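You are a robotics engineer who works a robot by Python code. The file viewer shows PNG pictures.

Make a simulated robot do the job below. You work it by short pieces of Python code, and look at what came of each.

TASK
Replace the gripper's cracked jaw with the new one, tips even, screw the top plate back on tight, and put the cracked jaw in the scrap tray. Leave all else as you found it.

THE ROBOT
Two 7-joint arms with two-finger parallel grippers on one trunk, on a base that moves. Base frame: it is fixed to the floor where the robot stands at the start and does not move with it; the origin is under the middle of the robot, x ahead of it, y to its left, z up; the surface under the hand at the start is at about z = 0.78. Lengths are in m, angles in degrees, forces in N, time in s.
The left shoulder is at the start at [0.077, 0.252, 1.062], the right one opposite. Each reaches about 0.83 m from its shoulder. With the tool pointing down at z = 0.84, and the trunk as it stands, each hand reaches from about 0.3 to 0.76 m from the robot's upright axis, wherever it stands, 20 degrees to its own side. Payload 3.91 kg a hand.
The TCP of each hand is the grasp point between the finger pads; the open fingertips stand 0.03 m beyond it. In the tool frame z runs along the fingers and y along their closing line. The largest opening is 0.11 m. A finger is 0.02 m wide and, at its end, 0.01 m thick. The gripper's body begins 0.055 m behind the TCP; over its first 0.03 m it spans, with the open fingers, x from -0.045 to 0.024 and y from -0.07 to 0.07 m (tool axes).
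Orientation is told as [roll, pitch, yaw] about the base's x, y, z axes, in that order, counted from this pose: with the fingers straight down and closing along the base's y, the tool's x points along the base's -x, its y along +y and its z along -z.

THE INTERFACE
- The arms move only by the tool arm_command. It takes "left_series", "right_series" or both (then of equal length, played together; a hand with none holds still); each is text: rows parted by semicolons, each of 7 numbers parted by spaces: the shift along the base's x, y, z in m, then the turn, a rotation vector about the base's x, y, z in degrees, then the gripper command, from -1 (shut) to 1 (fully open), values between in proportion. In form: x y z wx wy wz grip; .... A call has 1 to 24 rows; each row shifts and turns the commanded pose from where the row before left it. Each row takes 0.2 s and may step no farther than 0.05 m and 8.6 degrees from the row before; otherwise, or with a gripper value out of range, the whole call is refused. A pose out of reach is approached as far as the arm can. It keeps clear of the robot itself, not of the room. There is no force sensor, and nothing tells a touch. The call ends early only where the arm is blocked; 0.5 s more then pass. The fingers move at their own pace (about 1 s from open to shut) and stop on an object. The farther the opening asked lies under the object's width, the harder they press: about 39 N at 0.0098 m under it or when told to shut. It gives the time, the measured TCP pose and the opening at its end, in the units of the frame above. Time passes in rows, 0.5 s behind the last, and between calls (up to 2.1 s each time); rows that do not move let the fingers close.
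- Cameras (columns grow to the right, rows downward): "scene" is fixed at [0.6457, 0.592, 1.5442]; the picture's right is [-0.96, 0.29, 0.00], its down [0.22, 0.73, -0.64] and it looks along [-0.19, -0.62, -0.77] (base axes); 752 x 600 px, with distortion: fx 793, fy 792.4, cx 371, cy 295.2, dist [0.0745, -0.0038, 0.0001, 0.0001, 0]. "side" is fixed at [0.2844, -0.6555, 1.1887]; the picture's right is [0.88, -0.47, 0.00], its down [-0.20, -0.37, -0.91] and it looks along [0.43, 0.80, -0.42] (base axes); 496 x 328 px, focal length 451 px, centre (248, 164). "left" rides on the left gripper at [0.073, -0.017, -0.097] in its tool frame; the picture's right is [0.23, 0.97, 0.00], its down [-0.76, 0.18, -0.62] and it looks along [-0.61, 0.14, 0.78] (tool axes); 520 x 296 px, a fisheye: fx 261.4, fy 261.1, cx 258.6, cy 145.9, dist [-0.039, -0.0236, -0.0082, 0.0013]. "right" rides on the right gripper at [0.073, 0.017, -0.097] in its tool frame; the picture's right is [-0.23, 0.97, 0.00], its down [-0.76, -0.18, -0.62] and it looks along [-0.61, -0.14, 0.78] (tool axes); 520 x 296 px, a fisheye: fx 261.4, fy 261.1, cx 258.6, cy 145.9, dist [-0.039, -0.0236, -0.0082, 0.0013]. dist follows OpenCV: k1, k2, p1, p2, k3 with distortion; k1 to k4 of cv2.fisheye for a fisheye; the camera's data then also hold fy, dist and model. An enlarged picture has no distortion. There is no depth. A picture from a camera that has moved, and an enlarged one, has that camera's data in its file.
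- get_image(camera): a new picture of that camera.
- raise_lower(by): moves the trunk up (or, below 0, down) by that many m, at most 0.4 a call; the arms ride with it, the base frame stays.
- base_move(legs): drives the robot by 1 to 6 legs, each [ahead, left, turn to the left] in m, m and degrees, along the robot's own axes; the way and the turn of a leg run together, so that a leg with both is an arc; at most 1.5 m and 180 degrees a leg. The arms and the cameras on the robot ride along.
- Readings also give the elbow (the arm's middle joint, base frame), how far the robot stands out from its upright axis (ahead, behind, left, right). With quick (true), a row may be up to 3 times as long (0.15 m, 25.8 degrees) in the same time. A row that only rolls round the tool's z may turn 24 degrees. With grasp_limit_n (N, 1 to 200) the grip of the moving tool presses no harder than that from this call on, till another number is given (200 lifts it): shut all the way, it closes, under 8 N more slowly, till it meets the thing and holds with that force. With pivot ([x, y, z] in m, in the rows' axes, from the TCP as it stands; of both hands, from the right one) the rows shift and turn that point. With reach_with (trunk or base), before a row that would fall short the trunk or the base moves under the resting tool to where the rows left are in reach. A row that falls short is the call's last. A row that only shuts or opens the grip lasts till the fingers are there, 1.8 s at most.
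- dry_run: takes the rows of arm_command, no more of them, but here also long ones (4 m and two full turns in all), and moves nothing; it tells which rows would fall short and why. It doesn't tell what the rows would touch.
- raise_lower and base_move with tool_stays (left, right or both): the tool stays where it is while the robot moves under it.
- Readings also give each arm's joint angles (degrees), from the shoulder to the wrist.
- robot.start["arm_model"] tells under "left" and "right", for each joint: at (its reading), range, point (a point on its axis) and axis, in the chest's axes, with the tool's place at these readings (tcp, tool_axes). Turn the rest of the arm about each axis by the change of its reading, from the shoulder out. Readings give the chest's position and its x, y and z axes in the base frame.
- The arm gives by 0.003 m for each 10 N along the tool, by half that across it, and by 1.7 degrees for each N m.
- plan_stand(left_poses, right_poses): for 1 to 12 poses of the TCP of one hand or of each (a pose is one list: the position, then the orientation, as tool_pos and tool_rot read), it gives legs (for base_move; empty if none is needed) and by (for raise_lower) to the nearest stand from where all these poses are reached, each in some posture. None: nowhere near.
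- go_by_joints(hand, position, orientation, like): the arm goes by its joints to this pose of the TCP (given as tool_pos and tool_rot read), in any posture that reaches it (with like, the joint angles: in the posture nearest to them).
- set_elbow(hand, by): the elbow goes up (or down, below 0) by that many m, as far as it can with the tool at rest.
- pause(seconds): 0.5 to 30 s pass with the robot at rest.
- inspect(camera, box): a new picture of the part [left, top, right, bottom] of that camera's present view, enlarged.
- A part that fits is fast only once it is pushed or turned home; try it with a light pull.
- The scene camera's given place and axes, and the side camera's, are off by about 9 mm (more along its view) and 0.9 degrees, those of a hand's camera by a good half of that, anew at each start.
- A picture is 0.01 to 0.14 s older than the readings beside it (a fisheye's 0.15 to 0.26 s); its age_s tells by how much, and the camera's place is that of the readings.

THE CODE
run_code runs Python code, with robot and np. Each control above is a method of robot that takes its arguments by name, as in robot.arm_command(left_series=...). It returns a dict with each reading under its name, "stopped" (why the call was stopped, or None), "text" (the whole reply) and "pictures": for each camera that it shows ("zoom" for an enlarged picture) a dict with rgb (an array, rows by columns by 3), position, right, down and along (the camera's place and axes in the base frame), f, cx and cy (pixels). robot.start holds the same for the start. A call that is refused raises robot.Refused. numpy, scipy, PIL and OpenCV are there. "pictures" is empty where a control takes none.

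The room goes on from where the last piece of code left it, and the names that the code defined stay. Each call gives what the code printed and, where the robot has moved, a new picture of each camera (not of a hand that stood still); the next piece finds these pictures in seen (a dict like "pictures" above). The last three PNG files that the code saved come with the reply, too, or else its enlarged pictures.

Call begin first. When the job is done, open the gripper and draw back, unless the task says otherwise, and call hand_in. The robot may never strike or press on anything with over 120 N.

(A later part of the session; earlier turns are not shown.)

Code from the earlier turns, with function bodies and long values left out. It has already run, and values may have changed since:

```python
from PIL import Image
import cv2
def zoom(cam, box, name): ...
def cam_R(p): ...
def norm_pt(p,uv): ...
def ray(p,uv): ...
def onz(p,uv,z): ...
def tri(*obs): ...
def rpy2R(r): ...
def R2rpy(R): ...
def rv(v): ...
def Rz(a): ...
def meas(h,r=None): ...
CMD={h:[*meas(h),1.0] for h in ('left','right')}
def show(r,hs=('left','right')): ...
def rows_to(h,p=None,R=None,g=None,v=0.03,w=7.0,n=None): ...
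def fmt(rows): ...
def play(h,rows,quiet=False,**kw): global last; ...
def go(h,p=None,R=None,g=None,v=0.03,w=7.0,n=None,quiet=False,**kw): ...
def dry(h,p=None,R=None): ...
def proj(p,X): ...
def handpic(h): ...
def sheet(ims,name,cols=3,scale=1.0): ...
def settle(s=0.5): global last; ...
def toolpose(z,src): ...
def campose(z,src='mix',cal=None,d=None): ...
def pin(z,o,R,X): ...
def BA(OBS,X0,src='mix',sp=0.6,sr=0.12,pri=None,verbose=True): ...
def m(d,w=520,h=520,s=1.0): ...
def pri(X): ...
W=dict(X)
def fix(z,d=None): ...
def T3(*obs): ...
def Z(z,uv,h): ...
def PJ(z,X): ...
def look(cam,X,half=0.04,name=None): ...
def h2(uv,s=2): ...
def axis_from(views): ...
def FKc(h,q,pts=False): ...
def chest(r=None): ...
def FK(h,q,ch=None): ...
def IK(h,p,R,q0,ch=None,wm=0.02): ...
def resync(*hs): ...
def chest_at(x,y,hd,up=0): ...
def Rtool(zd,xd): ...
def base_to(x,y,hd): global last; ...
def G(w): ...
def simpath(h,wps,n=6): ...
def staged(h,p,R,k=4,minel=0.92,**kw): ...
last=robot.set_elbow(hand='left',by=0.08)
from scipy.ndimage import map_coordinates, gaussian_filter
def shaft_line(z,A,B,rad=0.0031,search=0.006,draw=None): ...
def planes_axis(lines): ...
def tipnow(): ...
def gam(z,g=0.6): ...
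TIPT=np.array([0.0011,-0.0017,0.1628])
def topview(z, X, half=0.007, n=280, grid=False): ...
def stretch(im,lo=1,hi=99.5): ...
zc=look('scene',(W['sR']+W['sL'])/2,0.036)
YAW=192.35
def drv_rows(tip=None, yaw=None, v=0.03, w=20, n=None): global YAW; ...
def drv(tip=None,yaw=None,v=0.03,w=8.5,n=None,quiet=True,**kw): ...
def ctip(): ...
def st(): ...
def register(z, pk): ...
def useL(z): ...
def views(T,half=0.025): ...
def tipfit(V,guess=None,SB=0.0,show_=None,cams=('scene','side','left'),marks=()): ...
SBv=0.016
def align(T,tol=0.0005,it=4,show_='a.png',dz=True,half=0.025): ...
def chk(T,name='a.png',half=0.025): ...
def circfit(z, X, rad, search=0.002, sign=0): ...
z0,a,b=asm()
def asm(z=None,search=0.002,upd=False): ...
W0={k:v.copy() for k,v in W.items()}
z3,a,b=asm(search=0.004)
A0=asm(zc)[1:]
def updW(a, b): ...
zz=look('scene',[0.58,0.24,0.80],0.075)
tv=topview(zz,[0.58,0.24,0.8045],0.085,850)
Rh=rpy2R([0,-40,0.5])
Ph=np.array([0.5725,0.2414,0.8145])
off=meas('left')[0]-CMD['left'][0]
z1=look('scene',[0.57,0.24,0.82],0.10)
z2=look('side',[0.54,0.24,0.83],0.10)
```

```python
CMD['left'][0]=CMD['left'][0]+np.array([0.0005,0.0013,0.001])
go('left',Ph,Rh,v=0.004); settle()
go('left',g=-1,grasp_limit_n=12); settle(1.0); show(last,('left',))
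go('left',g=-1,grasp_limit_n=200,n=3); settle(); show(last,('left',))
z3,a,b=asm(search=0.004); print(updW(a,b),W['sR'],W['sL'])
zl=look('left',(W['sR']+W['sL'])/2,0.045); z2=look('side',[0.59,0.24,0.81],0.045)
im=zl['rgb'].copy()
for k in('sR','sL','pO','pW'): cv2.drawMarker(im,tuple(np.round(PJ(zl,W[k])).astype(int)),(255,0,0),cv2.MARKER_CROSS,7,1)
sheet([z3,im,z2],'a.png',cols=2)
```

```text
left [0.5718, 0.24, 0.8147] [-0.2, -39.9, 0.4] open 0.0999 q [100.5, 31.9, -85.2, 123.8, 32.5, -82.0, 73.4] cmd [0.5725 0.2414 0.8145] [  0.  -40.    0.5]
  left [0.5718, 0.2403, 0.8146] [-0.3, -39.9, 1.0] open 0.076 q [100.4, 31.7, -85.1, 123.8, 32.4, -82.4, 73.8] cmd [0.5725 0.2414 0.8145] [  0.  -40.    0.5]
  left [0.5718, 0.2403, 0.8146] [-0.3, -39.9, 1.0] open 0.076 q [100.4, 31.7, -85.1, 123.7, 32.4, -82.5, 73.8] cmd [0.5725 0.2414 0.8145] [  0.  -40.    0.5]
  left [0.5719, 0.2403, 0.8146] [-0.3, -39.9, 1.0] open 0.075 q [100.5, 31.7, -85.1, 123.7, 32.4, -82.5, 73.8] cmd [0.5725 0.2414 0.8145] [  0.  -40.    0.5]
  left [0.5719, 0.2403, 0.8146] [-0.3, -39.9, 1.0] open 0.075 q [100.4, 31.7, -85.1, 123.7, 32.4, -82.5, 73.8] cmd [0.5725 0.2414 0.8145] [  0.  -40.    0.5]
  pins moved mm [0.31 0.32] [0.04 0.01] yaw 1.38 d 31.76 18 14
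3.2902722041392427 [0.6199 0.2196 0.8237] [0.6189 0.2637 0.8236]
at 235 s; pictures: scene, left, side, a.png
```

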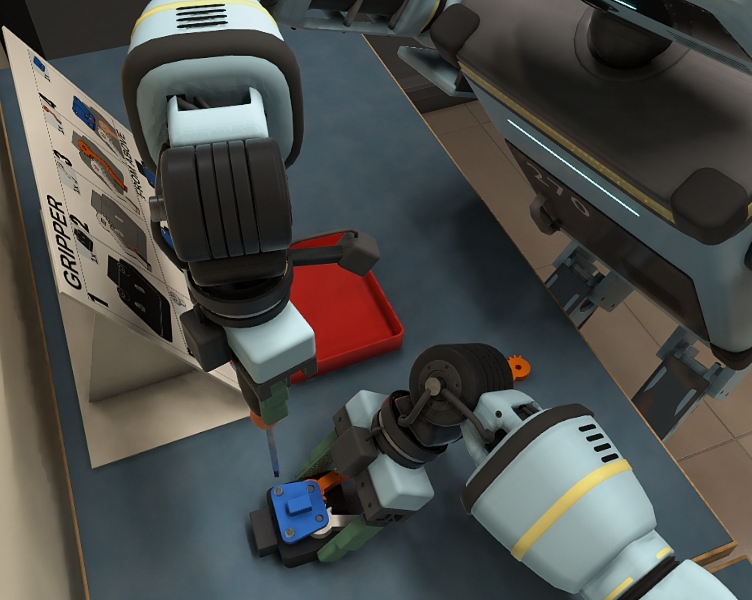

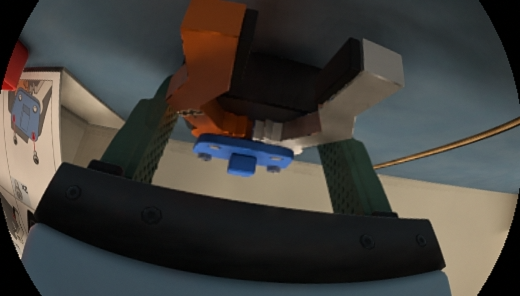

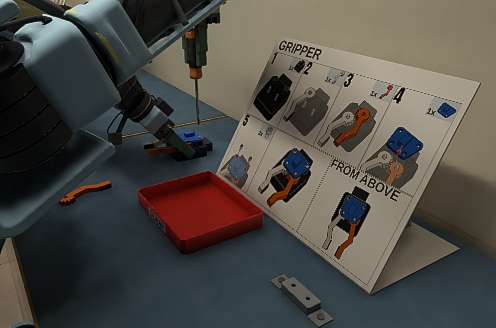

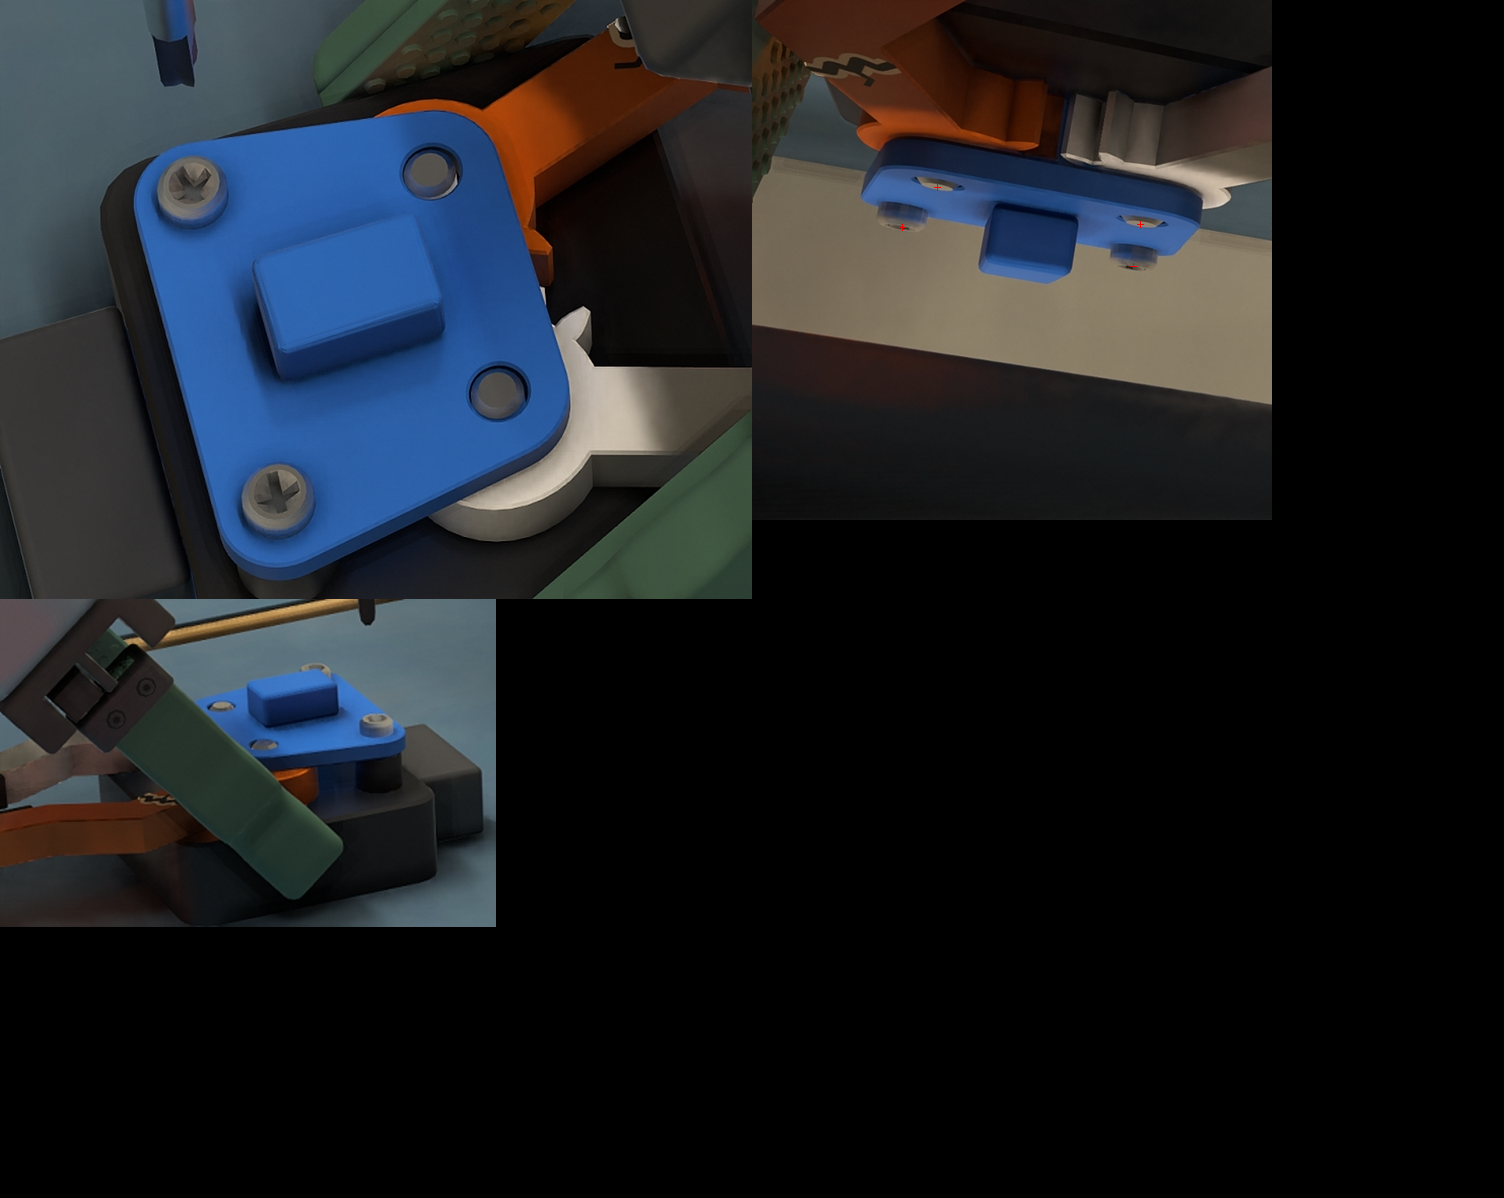

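```python
LREG=register(zl,dict(pO=(185,185),pW=(389,223),sR=(150,229),sL=(381,267)))
def dark_line(z,g,h0=0.005,h1=0.011):
    o=fix(z)['position']; d=o-g; d[2]=0; d/=np.linalg.norm(d); sd=np.cross(d,[0,0,1])
    gr=gaussian_filter(z['rgb'].astype(float)[...,0],0.6); xs=np.arange(-0.0065,0.0065,0.00005); c=[]
    for h in np.linspace(h0,h1,7):
        pr=map_coordinates(gr,PJ(z,g+[0,0,h]+xs[:,None]*sd)[:,::-1].T,order=1); bg=np.percentile(pr,85)
        dk=np.where(pr<bg*0.72)[0]
        if len(dk) and 60<dk[-1]-dk[0]<150: c.append((xs[dk[0]]+xs[dk[-1]])/2)
    if len(c)<2: return None
    return g+sd*np.median(c)+[0,0,(h0+h1)/2]
def tipfit2(V,guess=None,show_=None,marks=(),ztop=0.8385):
    g=tipnow() if guess is None else np.array(guess); N=[];cst=[]
    Rt=meas('right')[1]; dn=Rt@TIPT/np.linalg.norm(TIPT)
    def add(z,P,w=1.0):
        P=P+dn*(P[2]-g[2]); o=fix(z)['position']; n=np.cross(P-o,[0,0,1]); n/=np.linalg.norm(n); N.append(n[:2]*w); cst.append(n@P*w)
    for c in('scene','side'):
        z=V[c]; a,b,r_=shaft_line(z,g+[0,0,0.018],g+[0,0,0.036 if c!='scene' else 0.055],search=0.004)
        o,d=ray(fix(z),a); P=o+d*((g+[0,0,0.018]-o)@d); add(z,P)
    h1=min(0.012,ztop-g[2]); P=dark_line(V['left'],g,max(0.004,h1-0.006),h1) if h1>0.005 else None
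    if P is not None: add(V['left'],P,1.5)
    else: N.append(np.array([0,0.05])); cst.append(0.05*g[1])
    xy=np.linalg.lstsq(np.array(N),np.array(cst),rcond=None)[0]; P=np.r_[xy,g[2]]
    z=V['side']; o=fix(z)['position']; d=o-P; d[2]=0; d/=np.linalg.norm(d); sd=np.cross(d,[0,0,1])
    hs=np.arange(0.010,0.022,0.00005); gr=gaussian_filter(z['rgb'].astype(float).mean(2),0.7); pr=0
    for a in(-0.5,-0.25,0,0.25,0.5):
        pts=P-dn*hs[:,None]+0.0031*(np.cos(a)*d+np.sin(a)*sd)
        pr=pr+map_coordinates(gr,PJ(z,pts)[:,::-1].T,order=1)
    tip=P+[0,0,hs[np.argmax(np.gradient(gaussian_filter(pr,3)))]-SBv]
    ims={c:V[c]['rgb'].copy() for c in V}
    for c in V:
        for X,col in [(tip,(0,255,0))]+[(m_,(255,0,0)) for m_ in marks]:
            cv2.drawMarker(ims[c],tuple(np.round(PJ(V[c],X)).astype(int)),col,cv2.MARKER_CROSS,7,1)
    o=np.zeros((400,1200,3),np.uint8)
    o[:,:400]=ims['scene'][130:530,176:576]; o[:,400:800]=ims['left'][::-1,::-1][100:500,60:460]; o[:,800:]=cv2.resize(ims['side'][40:290,123:373],(400,400),interpolation=cv2.INTER_CUBIC)
    STRIP.append(o)
    return tip
STRIP=[]
def flush(name='a.png',k=4):
    sheet(STRIP[-k:],name,cols=1); STRIP.clear()
def chk(T,half=0.025,quiet=False):
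    V=views(np.array(T)+[0,0,0.010],half); tip=tipfit2(V,marks=[T])
    if not quiet: print('  cmd',ctip(),'yaw',round(YAW,1),'/',last['right_tool_rot'],'q7',last['right_joint angles'][6],'seen',tip,'rel mm',((tip-T)*1e3).round(2))
    return V,tip
drv(W['sR']+[0.0005,0,0.012],yaw=9,v=0.01); drv(W['sR']+[0.0005,0,0.003],v=0.004); settle(); V,tip=chk(W['sR']); flush()
```

```text
reg [-0.0453  0.0274] [ 0.7  2.1 -1.   0.7  0.6 -2.5 -0.3 -0.8]
  cmd [0.6204 0.2196 0.8267] yaw 9.0 / [0.1, 0.0, 8.7] q7 75.8 seen [0.6193 0.2207 0.8267] rel mm [-0.58  1.09  3.06]
at 237 s; pictures: scene, right, side, a.png
```

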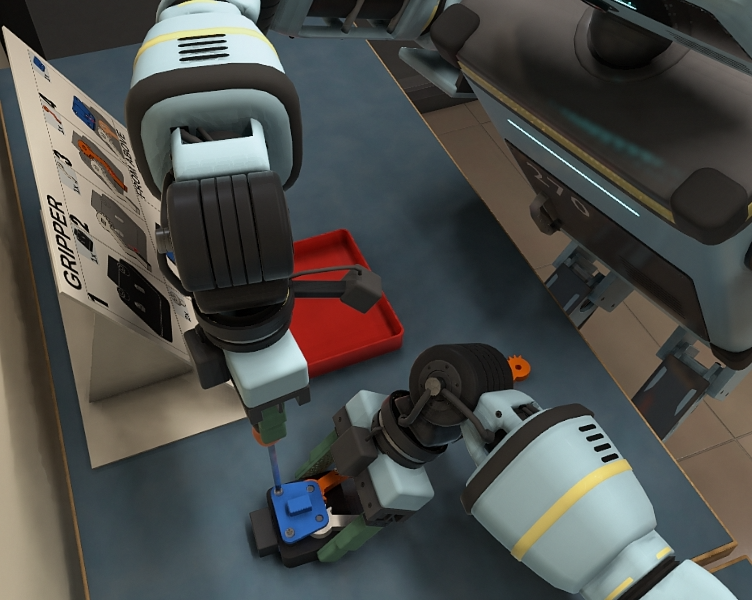

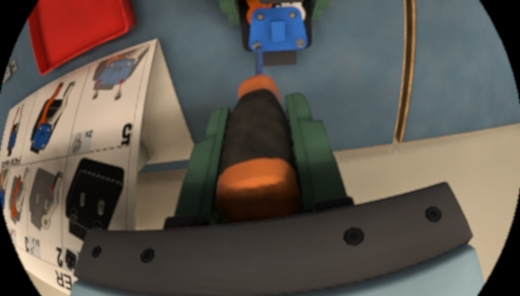

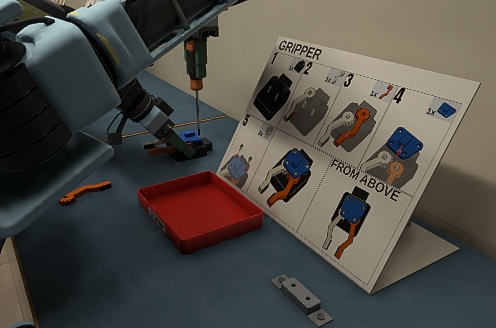

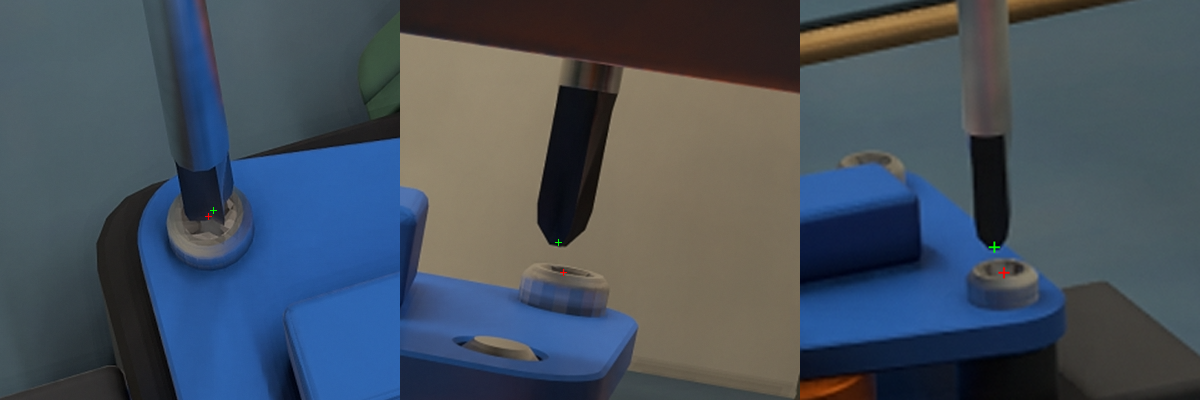

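```python
tipfit2.__defaults__=(None,None,(),0.843)
drv(ctip()+[0.0004,-0.001,-0.002],n=2); drv([*ctip()[:2],0.8192],v=0.002); settle(); V,tip=chk(W['sR'])
assert tip[2]-W['sR'][2]<-0.002
for y in(60,120,180,240):
    drv(ctip()+[0,0,0.001*(y-YAW)/360],yaw=y); settle(); V,tip=chk(W['sR'])
flush()
```

```text
cmd [0.6208 0.2186 0.8192] yaw 9.0 / [0.1, 0.0, 8.7] q7 76.1 seen [0.6196 0.2192 0.8213] rel mm [-0.26 -0.47 -2.39]
  cmd [0.6208 0.2186 0.8193] yaw 60.0 / [0.0, -0.1, 59.7] q7 26.4 seen [0.6195 0.2191 0.8212] rel mm [-0.41 -0.5  -2.44]
  cmd [0.6208 0.2186 0.8195] yaw 120.0 / [-0.2, -0.1, 119.9] q7 -32.1 seen [0.6197 0.2192 0.8213] rel mm [-0.17 -0.42 -2.44]
  cmd [0.6208 0.2186 0.8197] yaw 180.0 / [-0.5, -0.3, 179.9] q7 -91.5 seen [0.6196 0.2193 0.8216] rel mm [-0.31 -0.34 -2.12]
  cmd [0.6208 0.2186 0.8198] yaw 240.0 / [-0.4, 0.2, -120.2] q7 -151.1 seen [0.6192 0.2193 0.8217] rel mm [-0.73 -0.34 -2.02]
at 250 s; pictures: scene, right, side, a.png
```

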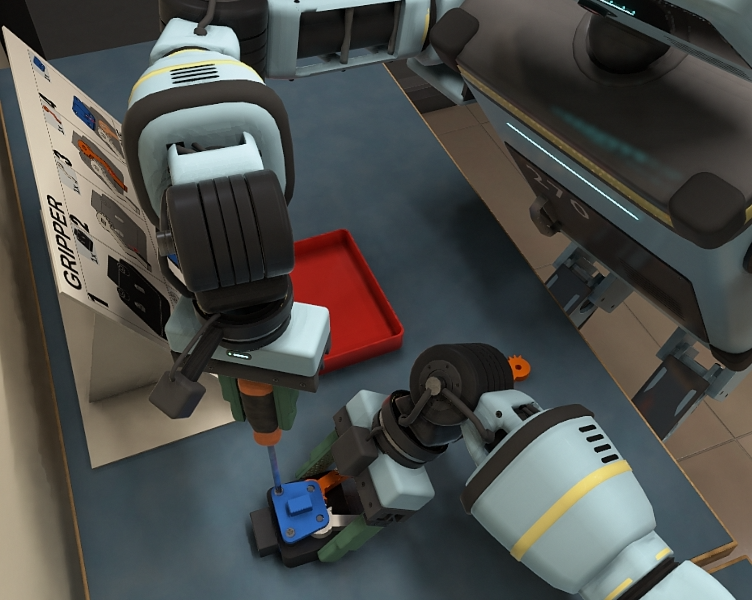

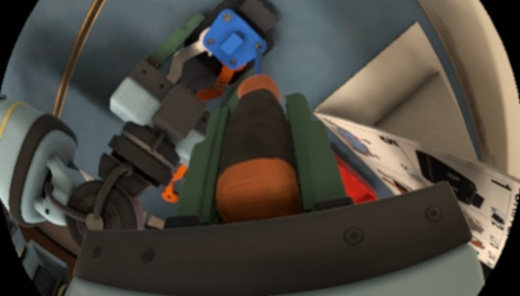

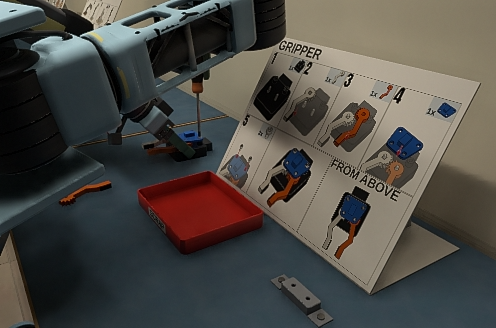

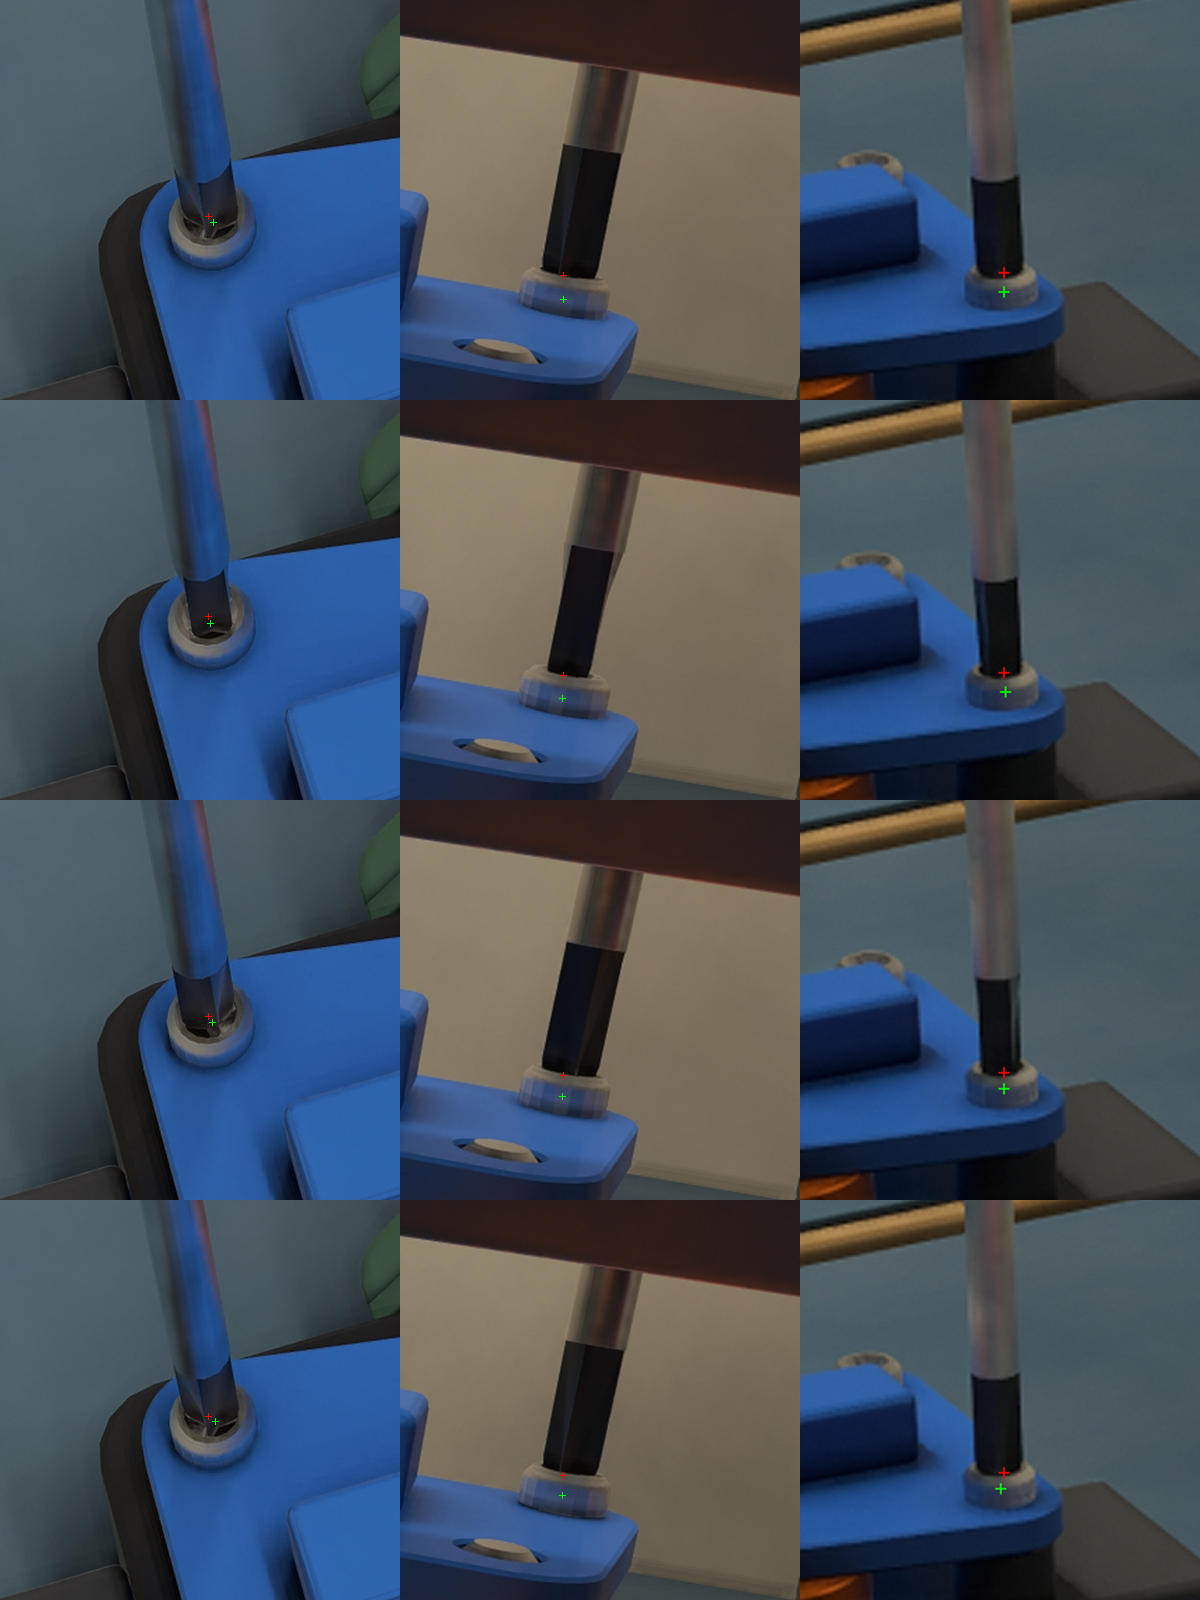

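```python
def zb_left(V,tip):
    z=V['left']; o=fix(z)['position']; d=o-tip; d[2]=0; d/=np.linalg.norm(d); sd=np.cross(d,[0,0,1])
    hs=np.arange(0.0135,0.0185,0.00002); gr=gaussian_filter(z['rgb'].astype(float)[...,0],0.7); pr=0
    for a in(-0.4,-0.2,0,0.2,0.4):
        pts=tip+hs[:,None]*np.array([0,0,1.])+0.0031*(np.cos(a)*d+np.sin(a)*sd)
        pr=pr+map_coordinates(gr,PJ(z,pts)[:,::-1].T,order=1)
    return tip[2]+hs[np.argmax(np.gradient(gaussian_filter(pr,4)))]-SBv
print(zb_left(V,tip),tip[2])
def roll_rows(yaw):
    global YAW
    dy=yaw-YAW; n=int(np.ceil(abs(dy)/22)); YAW=yaw
    ax_=-CMD['right'][1][:,2]
    return [[0,0,0,*(ax_*dy/n),-1]]*n if n else []
def roll(yaw): 
    rows=roll_rows(yaw)
    if rows: play('right',rows,quiet=True)
base=ctip().copy()
drv(ctip()+[0,0,0.002],yaw=YAW-3,n=2); drv(ctip()+[0,0,0.02],v=0.005)
roll(-38); drv(base+[0,0,0.022],n=1); settle(); st(); print(last['right_elbow'],R2rpy(CMD['right'][1]))
z3,a,b=asm(); sheet([stretch(topview(z3,W['sR']+[0,0,0.0006])),stretch(topview(z3,W['sL']))],'b.png')
```

```text
0.8214706669170615 0.8216706669170616
   cmd tip [0.6208 0.2186 0.8418] yaw -38 | meas tip [0.6197 0.2172 0.839 ] [-0.3, 0.1, -37.9] q [152.4, 2.6, -110.3, 72.1, 124.4, -83.6, 118.5] 0.029
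[0.5507, -0.0771, 1.2109] [  0.   0. -38.]
  pins moved mm [0.24 0.18] [ 0.27 -0.12] yaw 1.26 d 31.76 19 14
at 256 s; pictures: scene, right, side, b.png
```

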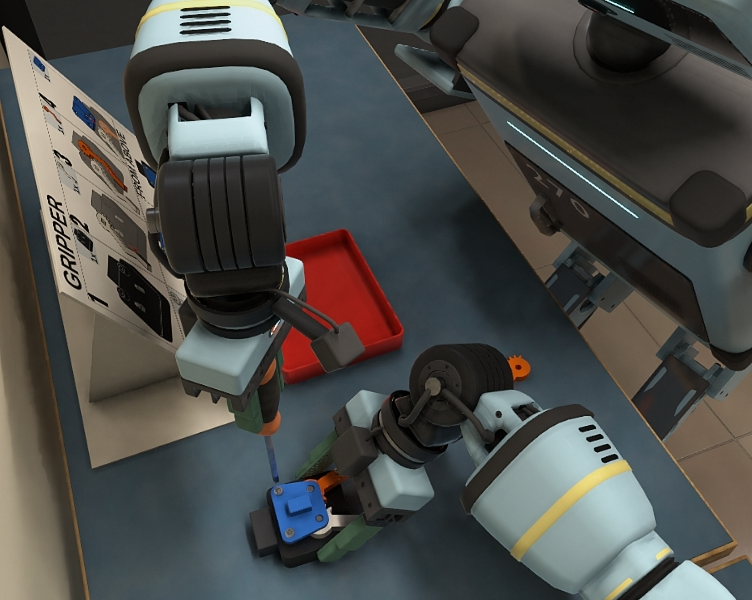

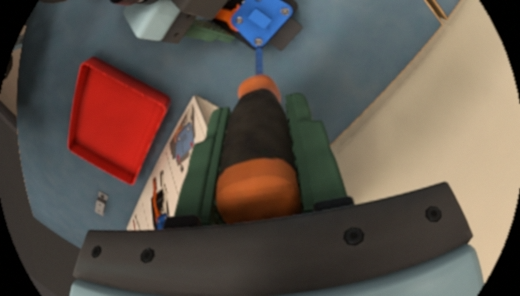

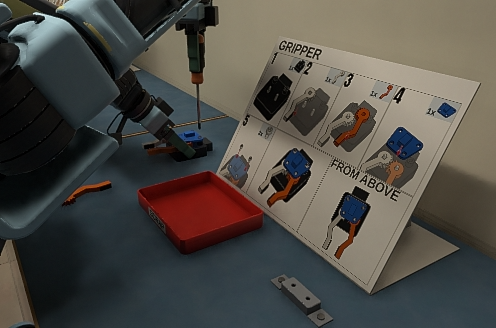

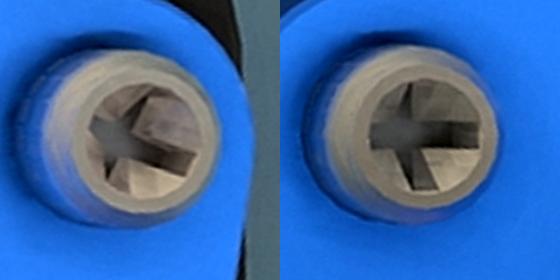

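```python
PITCH=0.0007; DEPTH=0.0027
SC={'sR':dict(seat=0.82147,off=np.array([0.0009,-0.001]),turn=250.),'sL':dict(seat=W['sL'][2]-DEPTH,off=np.array([0.0009,-0.001]),turn=0.)}
def seenz(V,tip): return zb_left(V,tip) if tip[2]<0.8285 else tip[2]-0.0002
def engage(k,yaw,pre=0.002,tol=0.0009):
    s=SC[k]; top=s['seat']+DEPTH; T=np.r_[W[k][:2],top]
    if abs(yaw-YAW)>20: roll(yaw)
    drv(np.r_[T[:2]+s['off'],top+0.005],yaw=yaw,v=0.01); drv(np.r_[T[:2]+s['off'],top+0.002],n=1); settle()
    for i in range(4):
        V,tip=chk(T,quiet=True); e=T-tip
        if np.linalg.norm(e[:2])<tol: break
        assert np.linalg.norm(e[:2])<0.004,e
        drv(ctip()+[e[0]*0.7,e[1]*0.7,0],n=1); settle(); STRIP.pop()
    s['off']=0.5*s['off']+0.5*(ctip()[:2]+e[:2]-T[:2]); dz=ctip()[2]-tip[2]
    drv(np.r_[ctip()[:2]+e[:2]*0.3,s['seat']-pre],v=0.002); settle(); STRIP.pop()
    V,tip=chk(T,quiet=True); z=seenz(V,tip)
    print('  engage',k,'tries',i,'err',(e[:2]*1e3).round(1),'dz',round(dz*1e3,1),'seat vs expected mm',round((z-s['seat'])*1e3,2),end=' | ')
    return z
def turn(k,yaw,pre=0.002):
    s=SC[k]; d=yaw-YAW; z0=s['seat']
    drv(np.r_[ctip()[:2],z0+PITCH*d/360-pre],yaw=yaw); settle()
    T=np.r_[W[k][:2],z0+DEPTH]; V,tip=chk(T,quiet=True); z=seenz(V,tip); s['turn']+=d-4*np.sign(d); s['seat']=z
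    print('turned',round(s['turn']),'rise',round((z-z0)*1e3,2),'height',round((z+DEPTH-W[k][2])*1e3,2),'xy',((tip-T)*1e3)[:2].round(1),'rot',last['right_tool_rot'],'q',last['right_joint angles'])
    return z-z0
def release(k,sgn=1,h=0.005):
    s=SC[k]
    drv(np.r_[ctip()[:2],s['seat']+0.0005],yaw=YAW-3*sgn,n=2); drv(np.r_[ctip()[:2],s['seat']+DEPTH+h],v=0.003)
def unscrew(k,n,y0=-34,y1=240):
    for i in range(n):
        z=engage(k,y0)
        if abs(z-SC[k]['seat'])>0.0005: print('not seated'); return False
        r=turn(k,y1)
        if abs(r-PITCH*(y1-y0)/360)>0.0003: print('rise is off'); return False
        release(k)
    return True
unscrew('sR',3); flush()
```

```text
engage sR tries 1 err [-0.3  0.8] dz 1.2 seat vs expected mm -0.04 | turned 520 rise 0.55 height 1.03 xy [-0.2 -0.4] rot [-0.3, 0.2, -120.2] q [134.6, 6.0, -86.6, 75.0, 100.5, -97.2, -151.2]
  engage sR tries 0 err [-0.3 -0.1] dz 2.2 seat vs expected mm 0.06 | turned 790 rise 0.61 height 1.64 xy [-0.3 -0.4] rot [-0.3, 0.2, -120.4] q [136.5, 5.9, -87.2, 74.6, 102.1, -97.2, -151.2]
  engage sR tries 1 err [-0.5  0.1] dz 1.8 seat vs expected mm 0.03 | turned 1060 rise 0.63 height 2.26 xy [-0.5 -0.5] rot [-0.4, -0.2, -120.5] q [135.7, 5.7, -86.5, 74.1, 101.4, -97.9, -151.2]
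at 305 s; pictures: scene, right, side, a.png
```

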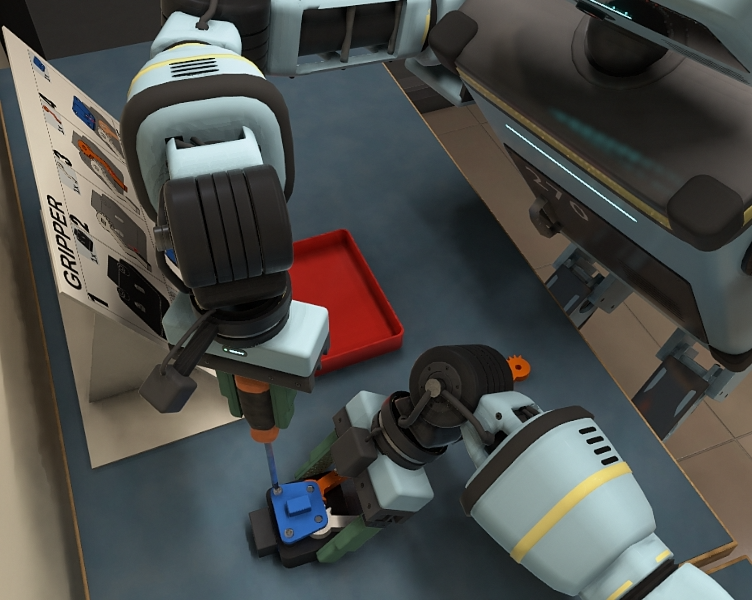

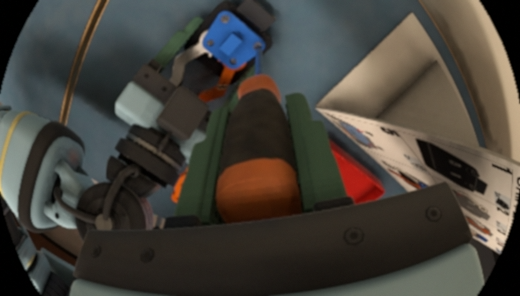

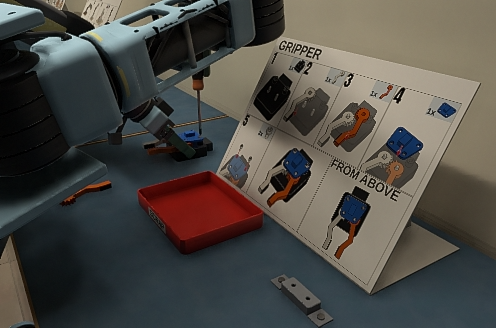

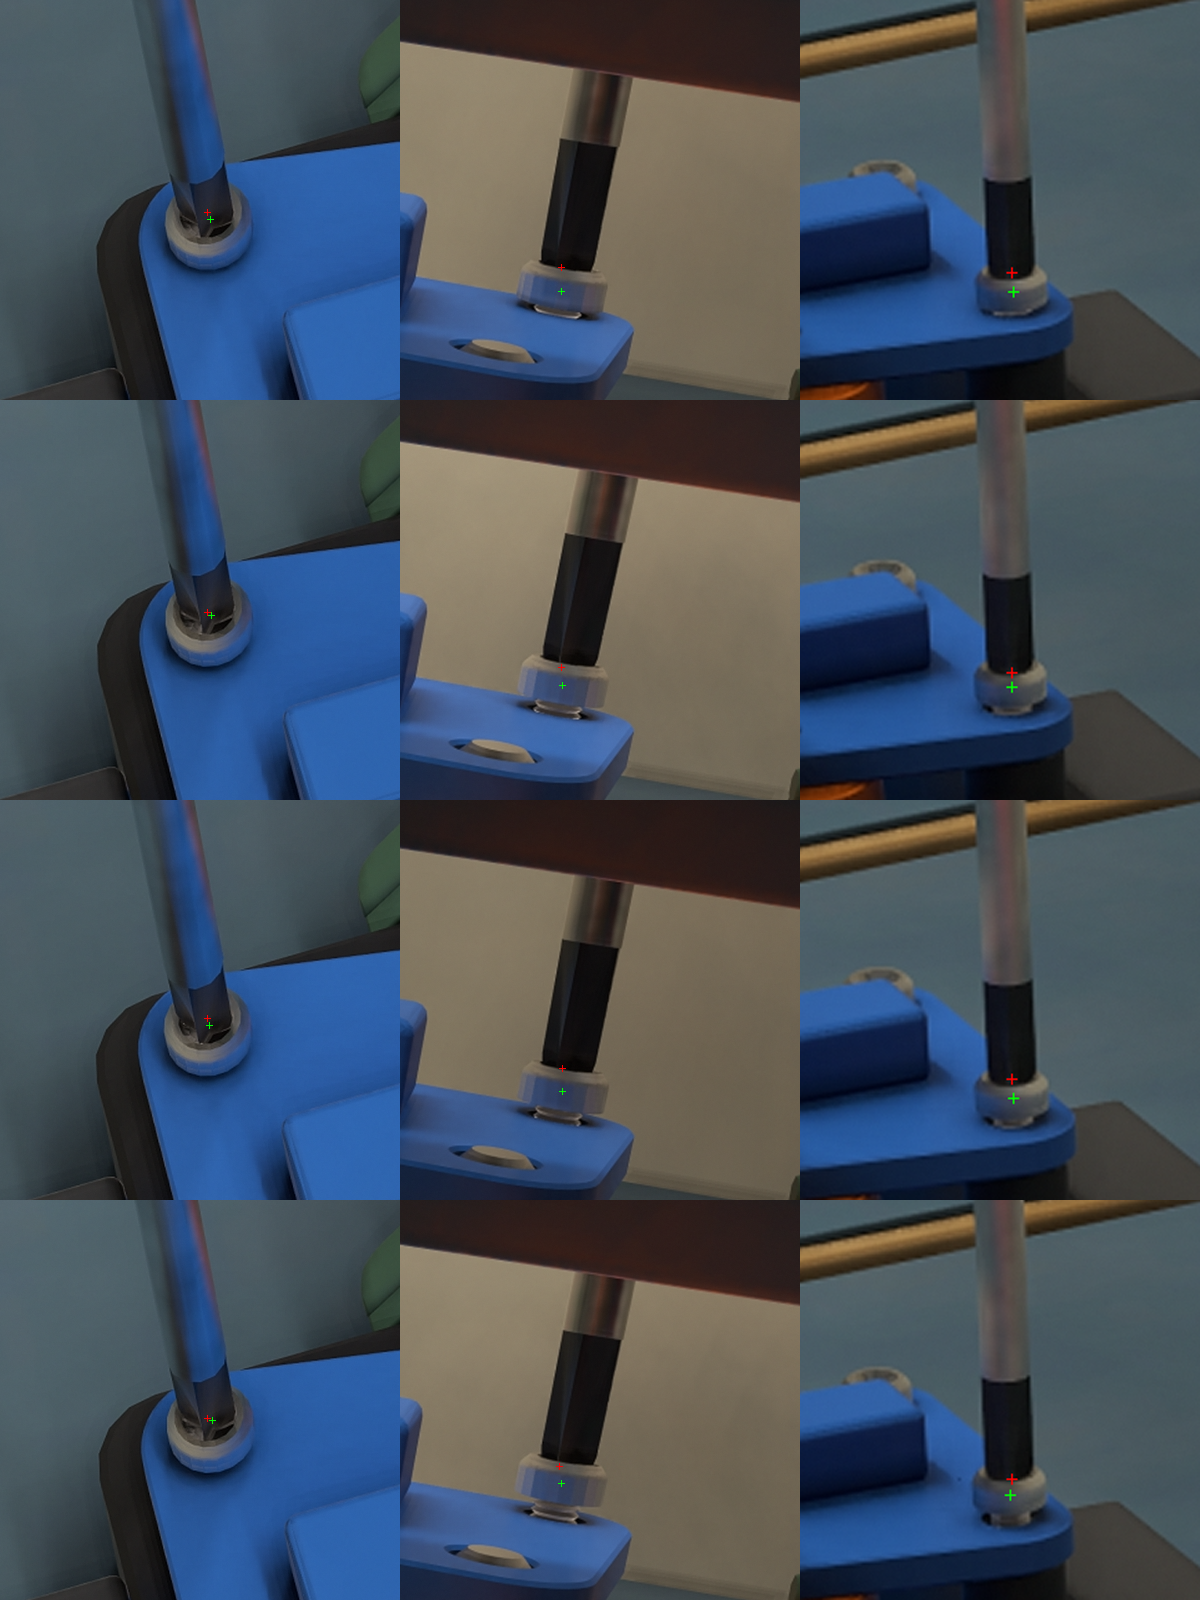

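```python
PITCH=0.0008; DZ=0.0018
def engage(k,yaw,pre=0.002,tol=0.0009):
    global DZ
    s=SC[k]; top=s['seat']+DEPTH; T=np.r_[W[k][:2],top]
    if abs(yaw-YAW)>20: roll(yaw)
    drv(np.r_[T[:2]+s['off'],top+DZ+0.005],yaw=yaw,v=0.01); drv(np.r_[T[:2]+s['off'],top+DZ+0.002],n=1); settle()
    for i in range(4):
        V,tip=chk(T,quiet=True); e=T-tip
        if np.linalg.norm(e[:2])<tol or i==3: break
        assert np.linalg.norm(e[:2])<0.004,e
        drv(ctip()+[e[0]*0.7,e[1]*0.7,0],n=1); settle(); STRIP.pop()
    s['off']=0.5*s['off']+0.5*(ctip()[:2]+e[:2]-T[:2]); dz=ctip()[2]-tip[2]; DZ=0.5*DZ+0.5*dz
    drv(np.r_[ctip()[:2]+e[:2]*0.3,s['seat']+DZ-pre],v=0.002); settle(); STRIP.pop()
    V,tip=chk(T,quiet=True); z=seenz(V,tip)
    print('  engage',k,'tries',i,'err',(e[:2]*1e3).round(1),'dz',round(dz*1e3,1),'seat vs expected mm',round((z-s['seat'])*1e3,2),end=' | ')
    return z
def turn(k,yaw,pre=0.002,w=8.5):
    s=SC[k]; d=yaw-YAW; z0=s['seat']
    drv(np.r_[ctip()[:2],z0+DZ+PITCH*d/360-pre],yaw=yaw,w=w); settle()
    T=np.r_[W[k][:2],z0+DEPTH]; V,tip=chk(T,quiet=True); z=seenz(V,tip); s['turn']+=d-4*np.sign(d); s['seat']=z
    print('turned',round(s['turn']),'rise',round((z-z0)*1e3,2),'height',round((z+DEPTH-W[k][2])*1e3,2),'xy',((tip-T)*1e3)[:2].round(1),'rot',last['right_tool_rot'],'q7',last['right_joint angles'][6])
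    return z-z0
def release(k,sgn=1,h=0.002):
    s=SC[k]
    drv(np.r_[ctip()[:2],s['seat']+DZ+0.0003],yaw=YAW-3*sgn,n=2); drv(np.r_[ctip()[:2],s['seat']+DZ+DEPTH+h],v=0.002); settle()
    V,tip=chk(np.r_[W[k][:2],s['seat']+DEPTH],quiet=True)
    z=V['left']; px=[map_coordinates(z['rgb'][...,0].astype(float),PJ(z,tip+[0,0,hh])[::-1][:,None],order=1)[0] for hh in(0.001,0.0015,0.006)]
    on=min(px[:2])>px[2]+25
    print('     lifted',round((tip[2]-s['seat'])*1e3,1),'pix',np.round(px),'screw on tip' if on else '')
    if not on: drv(ctip()+[0,0,0.004],n=1)
    return on
def unscrew(k,n,y0=-34,y1=240):
    for i in range(n):
        z=engage(k,y0)
        if abs(z-SC[k]['seat'])>0.0005: print('not seated'); return False
        r=turn(k,y1)
        if abs(r-PITCH*(y1-y0)/360)>0.00025: print('rise is off'); return False
        if release(k): return False
    return True
unscrew('sR',3); flush(k=3)
```

```text
engage sR tries 1 err [-0.3 -0.3] dz 2.2 seat vs expected mm -0.01 | turned 1330 rise 0.58 height 2.84 xy [-0.4 -0.5] rot [0.0, 0.4, -120.6] q7 -150.7
     lifted 3.9 pix [18. 18. 20.] 
  engage sR tries 0 err [-0.6  0. ] dz 3.5 seat vs expected mm -0.01 | turned 1600 rise 0.27 height 3.11 xy [ 0.5 -0.7] rot [0.0, 0.3, -120.7] q7 -150.6
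rise is off
at 338 s; pictures: scene, right, side, a.png
```

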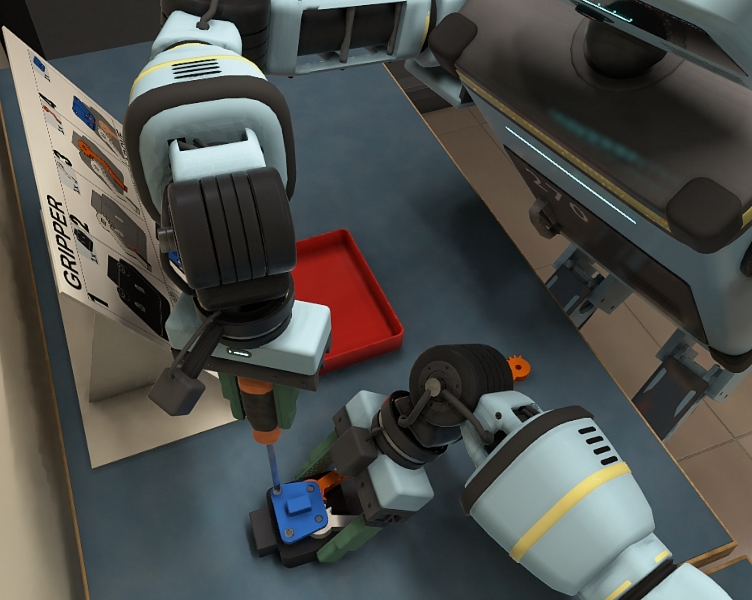

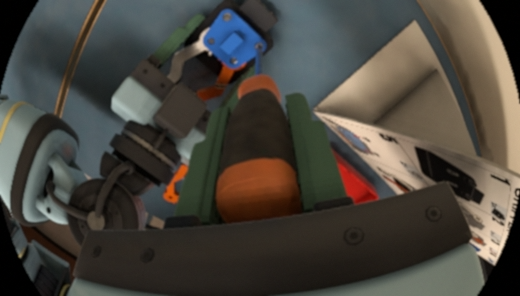

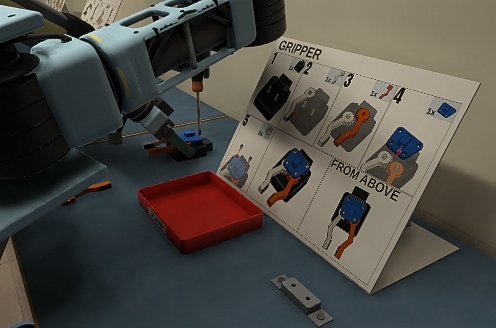

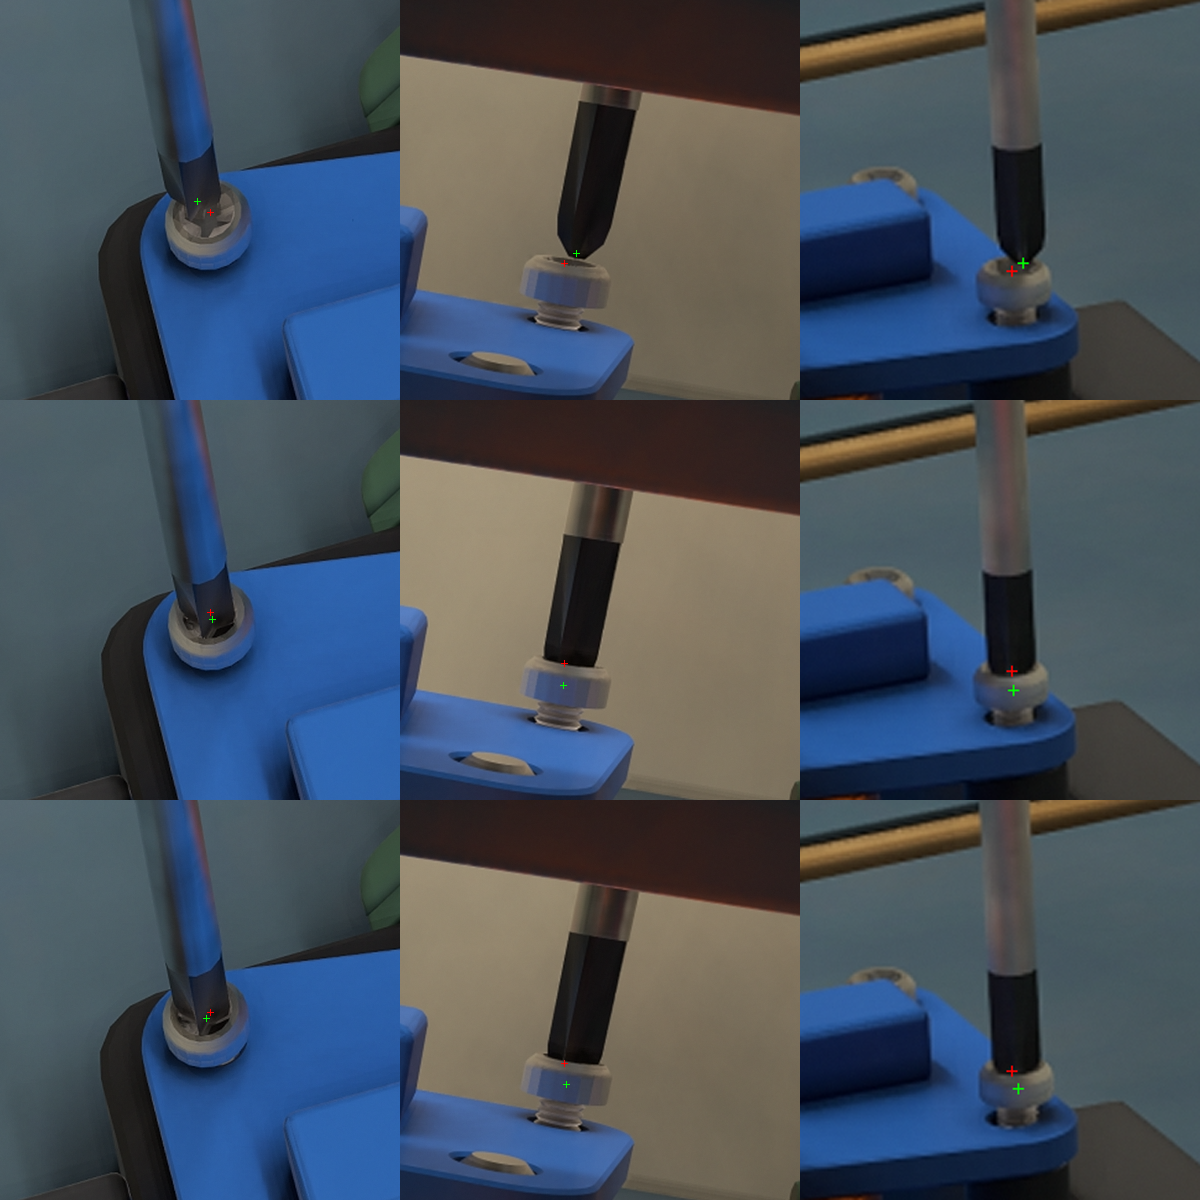

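```python
for dz_ in(0.003,0.003,0.003,0.004):
    drv(ctip()+[0,0,dz_],v=0.001); settle(); V,tip=chk(np.r_[W['sR'][:2],0.8268])
flush()
```

```text
cmd [0.6194 0.2195 0.8282] yaw 240 / [0.0, 0.2, -120.8] q7 -150.7 seen [0.6202 0.2189 0.8244] rel mm [ 0.27 -0.76 -2.4 ]
  cmd [0.6194 0.2195 0.8312] yaw 240 / [-0.2, 0.2, -120.8] q7 -150.8 seen [0.6205 0.2188 0.8275] rel mm [ 0.55 -0.84  0.71]
  cmd [0.6194 0.2195 0.8342] yaw 240 / [0.1, 0.1, -120.9] q7 -150.9 seen [0.6207 0.2183 0.8296] rel mm [ 0.82 -1.35  2.85]
  cmd [0.6194 0.2195 0.8382] yaw 240 / [0.1, 0.2, -120.9] q7 -151.0 seen [0.6208 0.2182 0.8342] rel mm [ 0.92 -1.41  7.4 ]
at 344 s; pictures: scene, right, side, a.png
```

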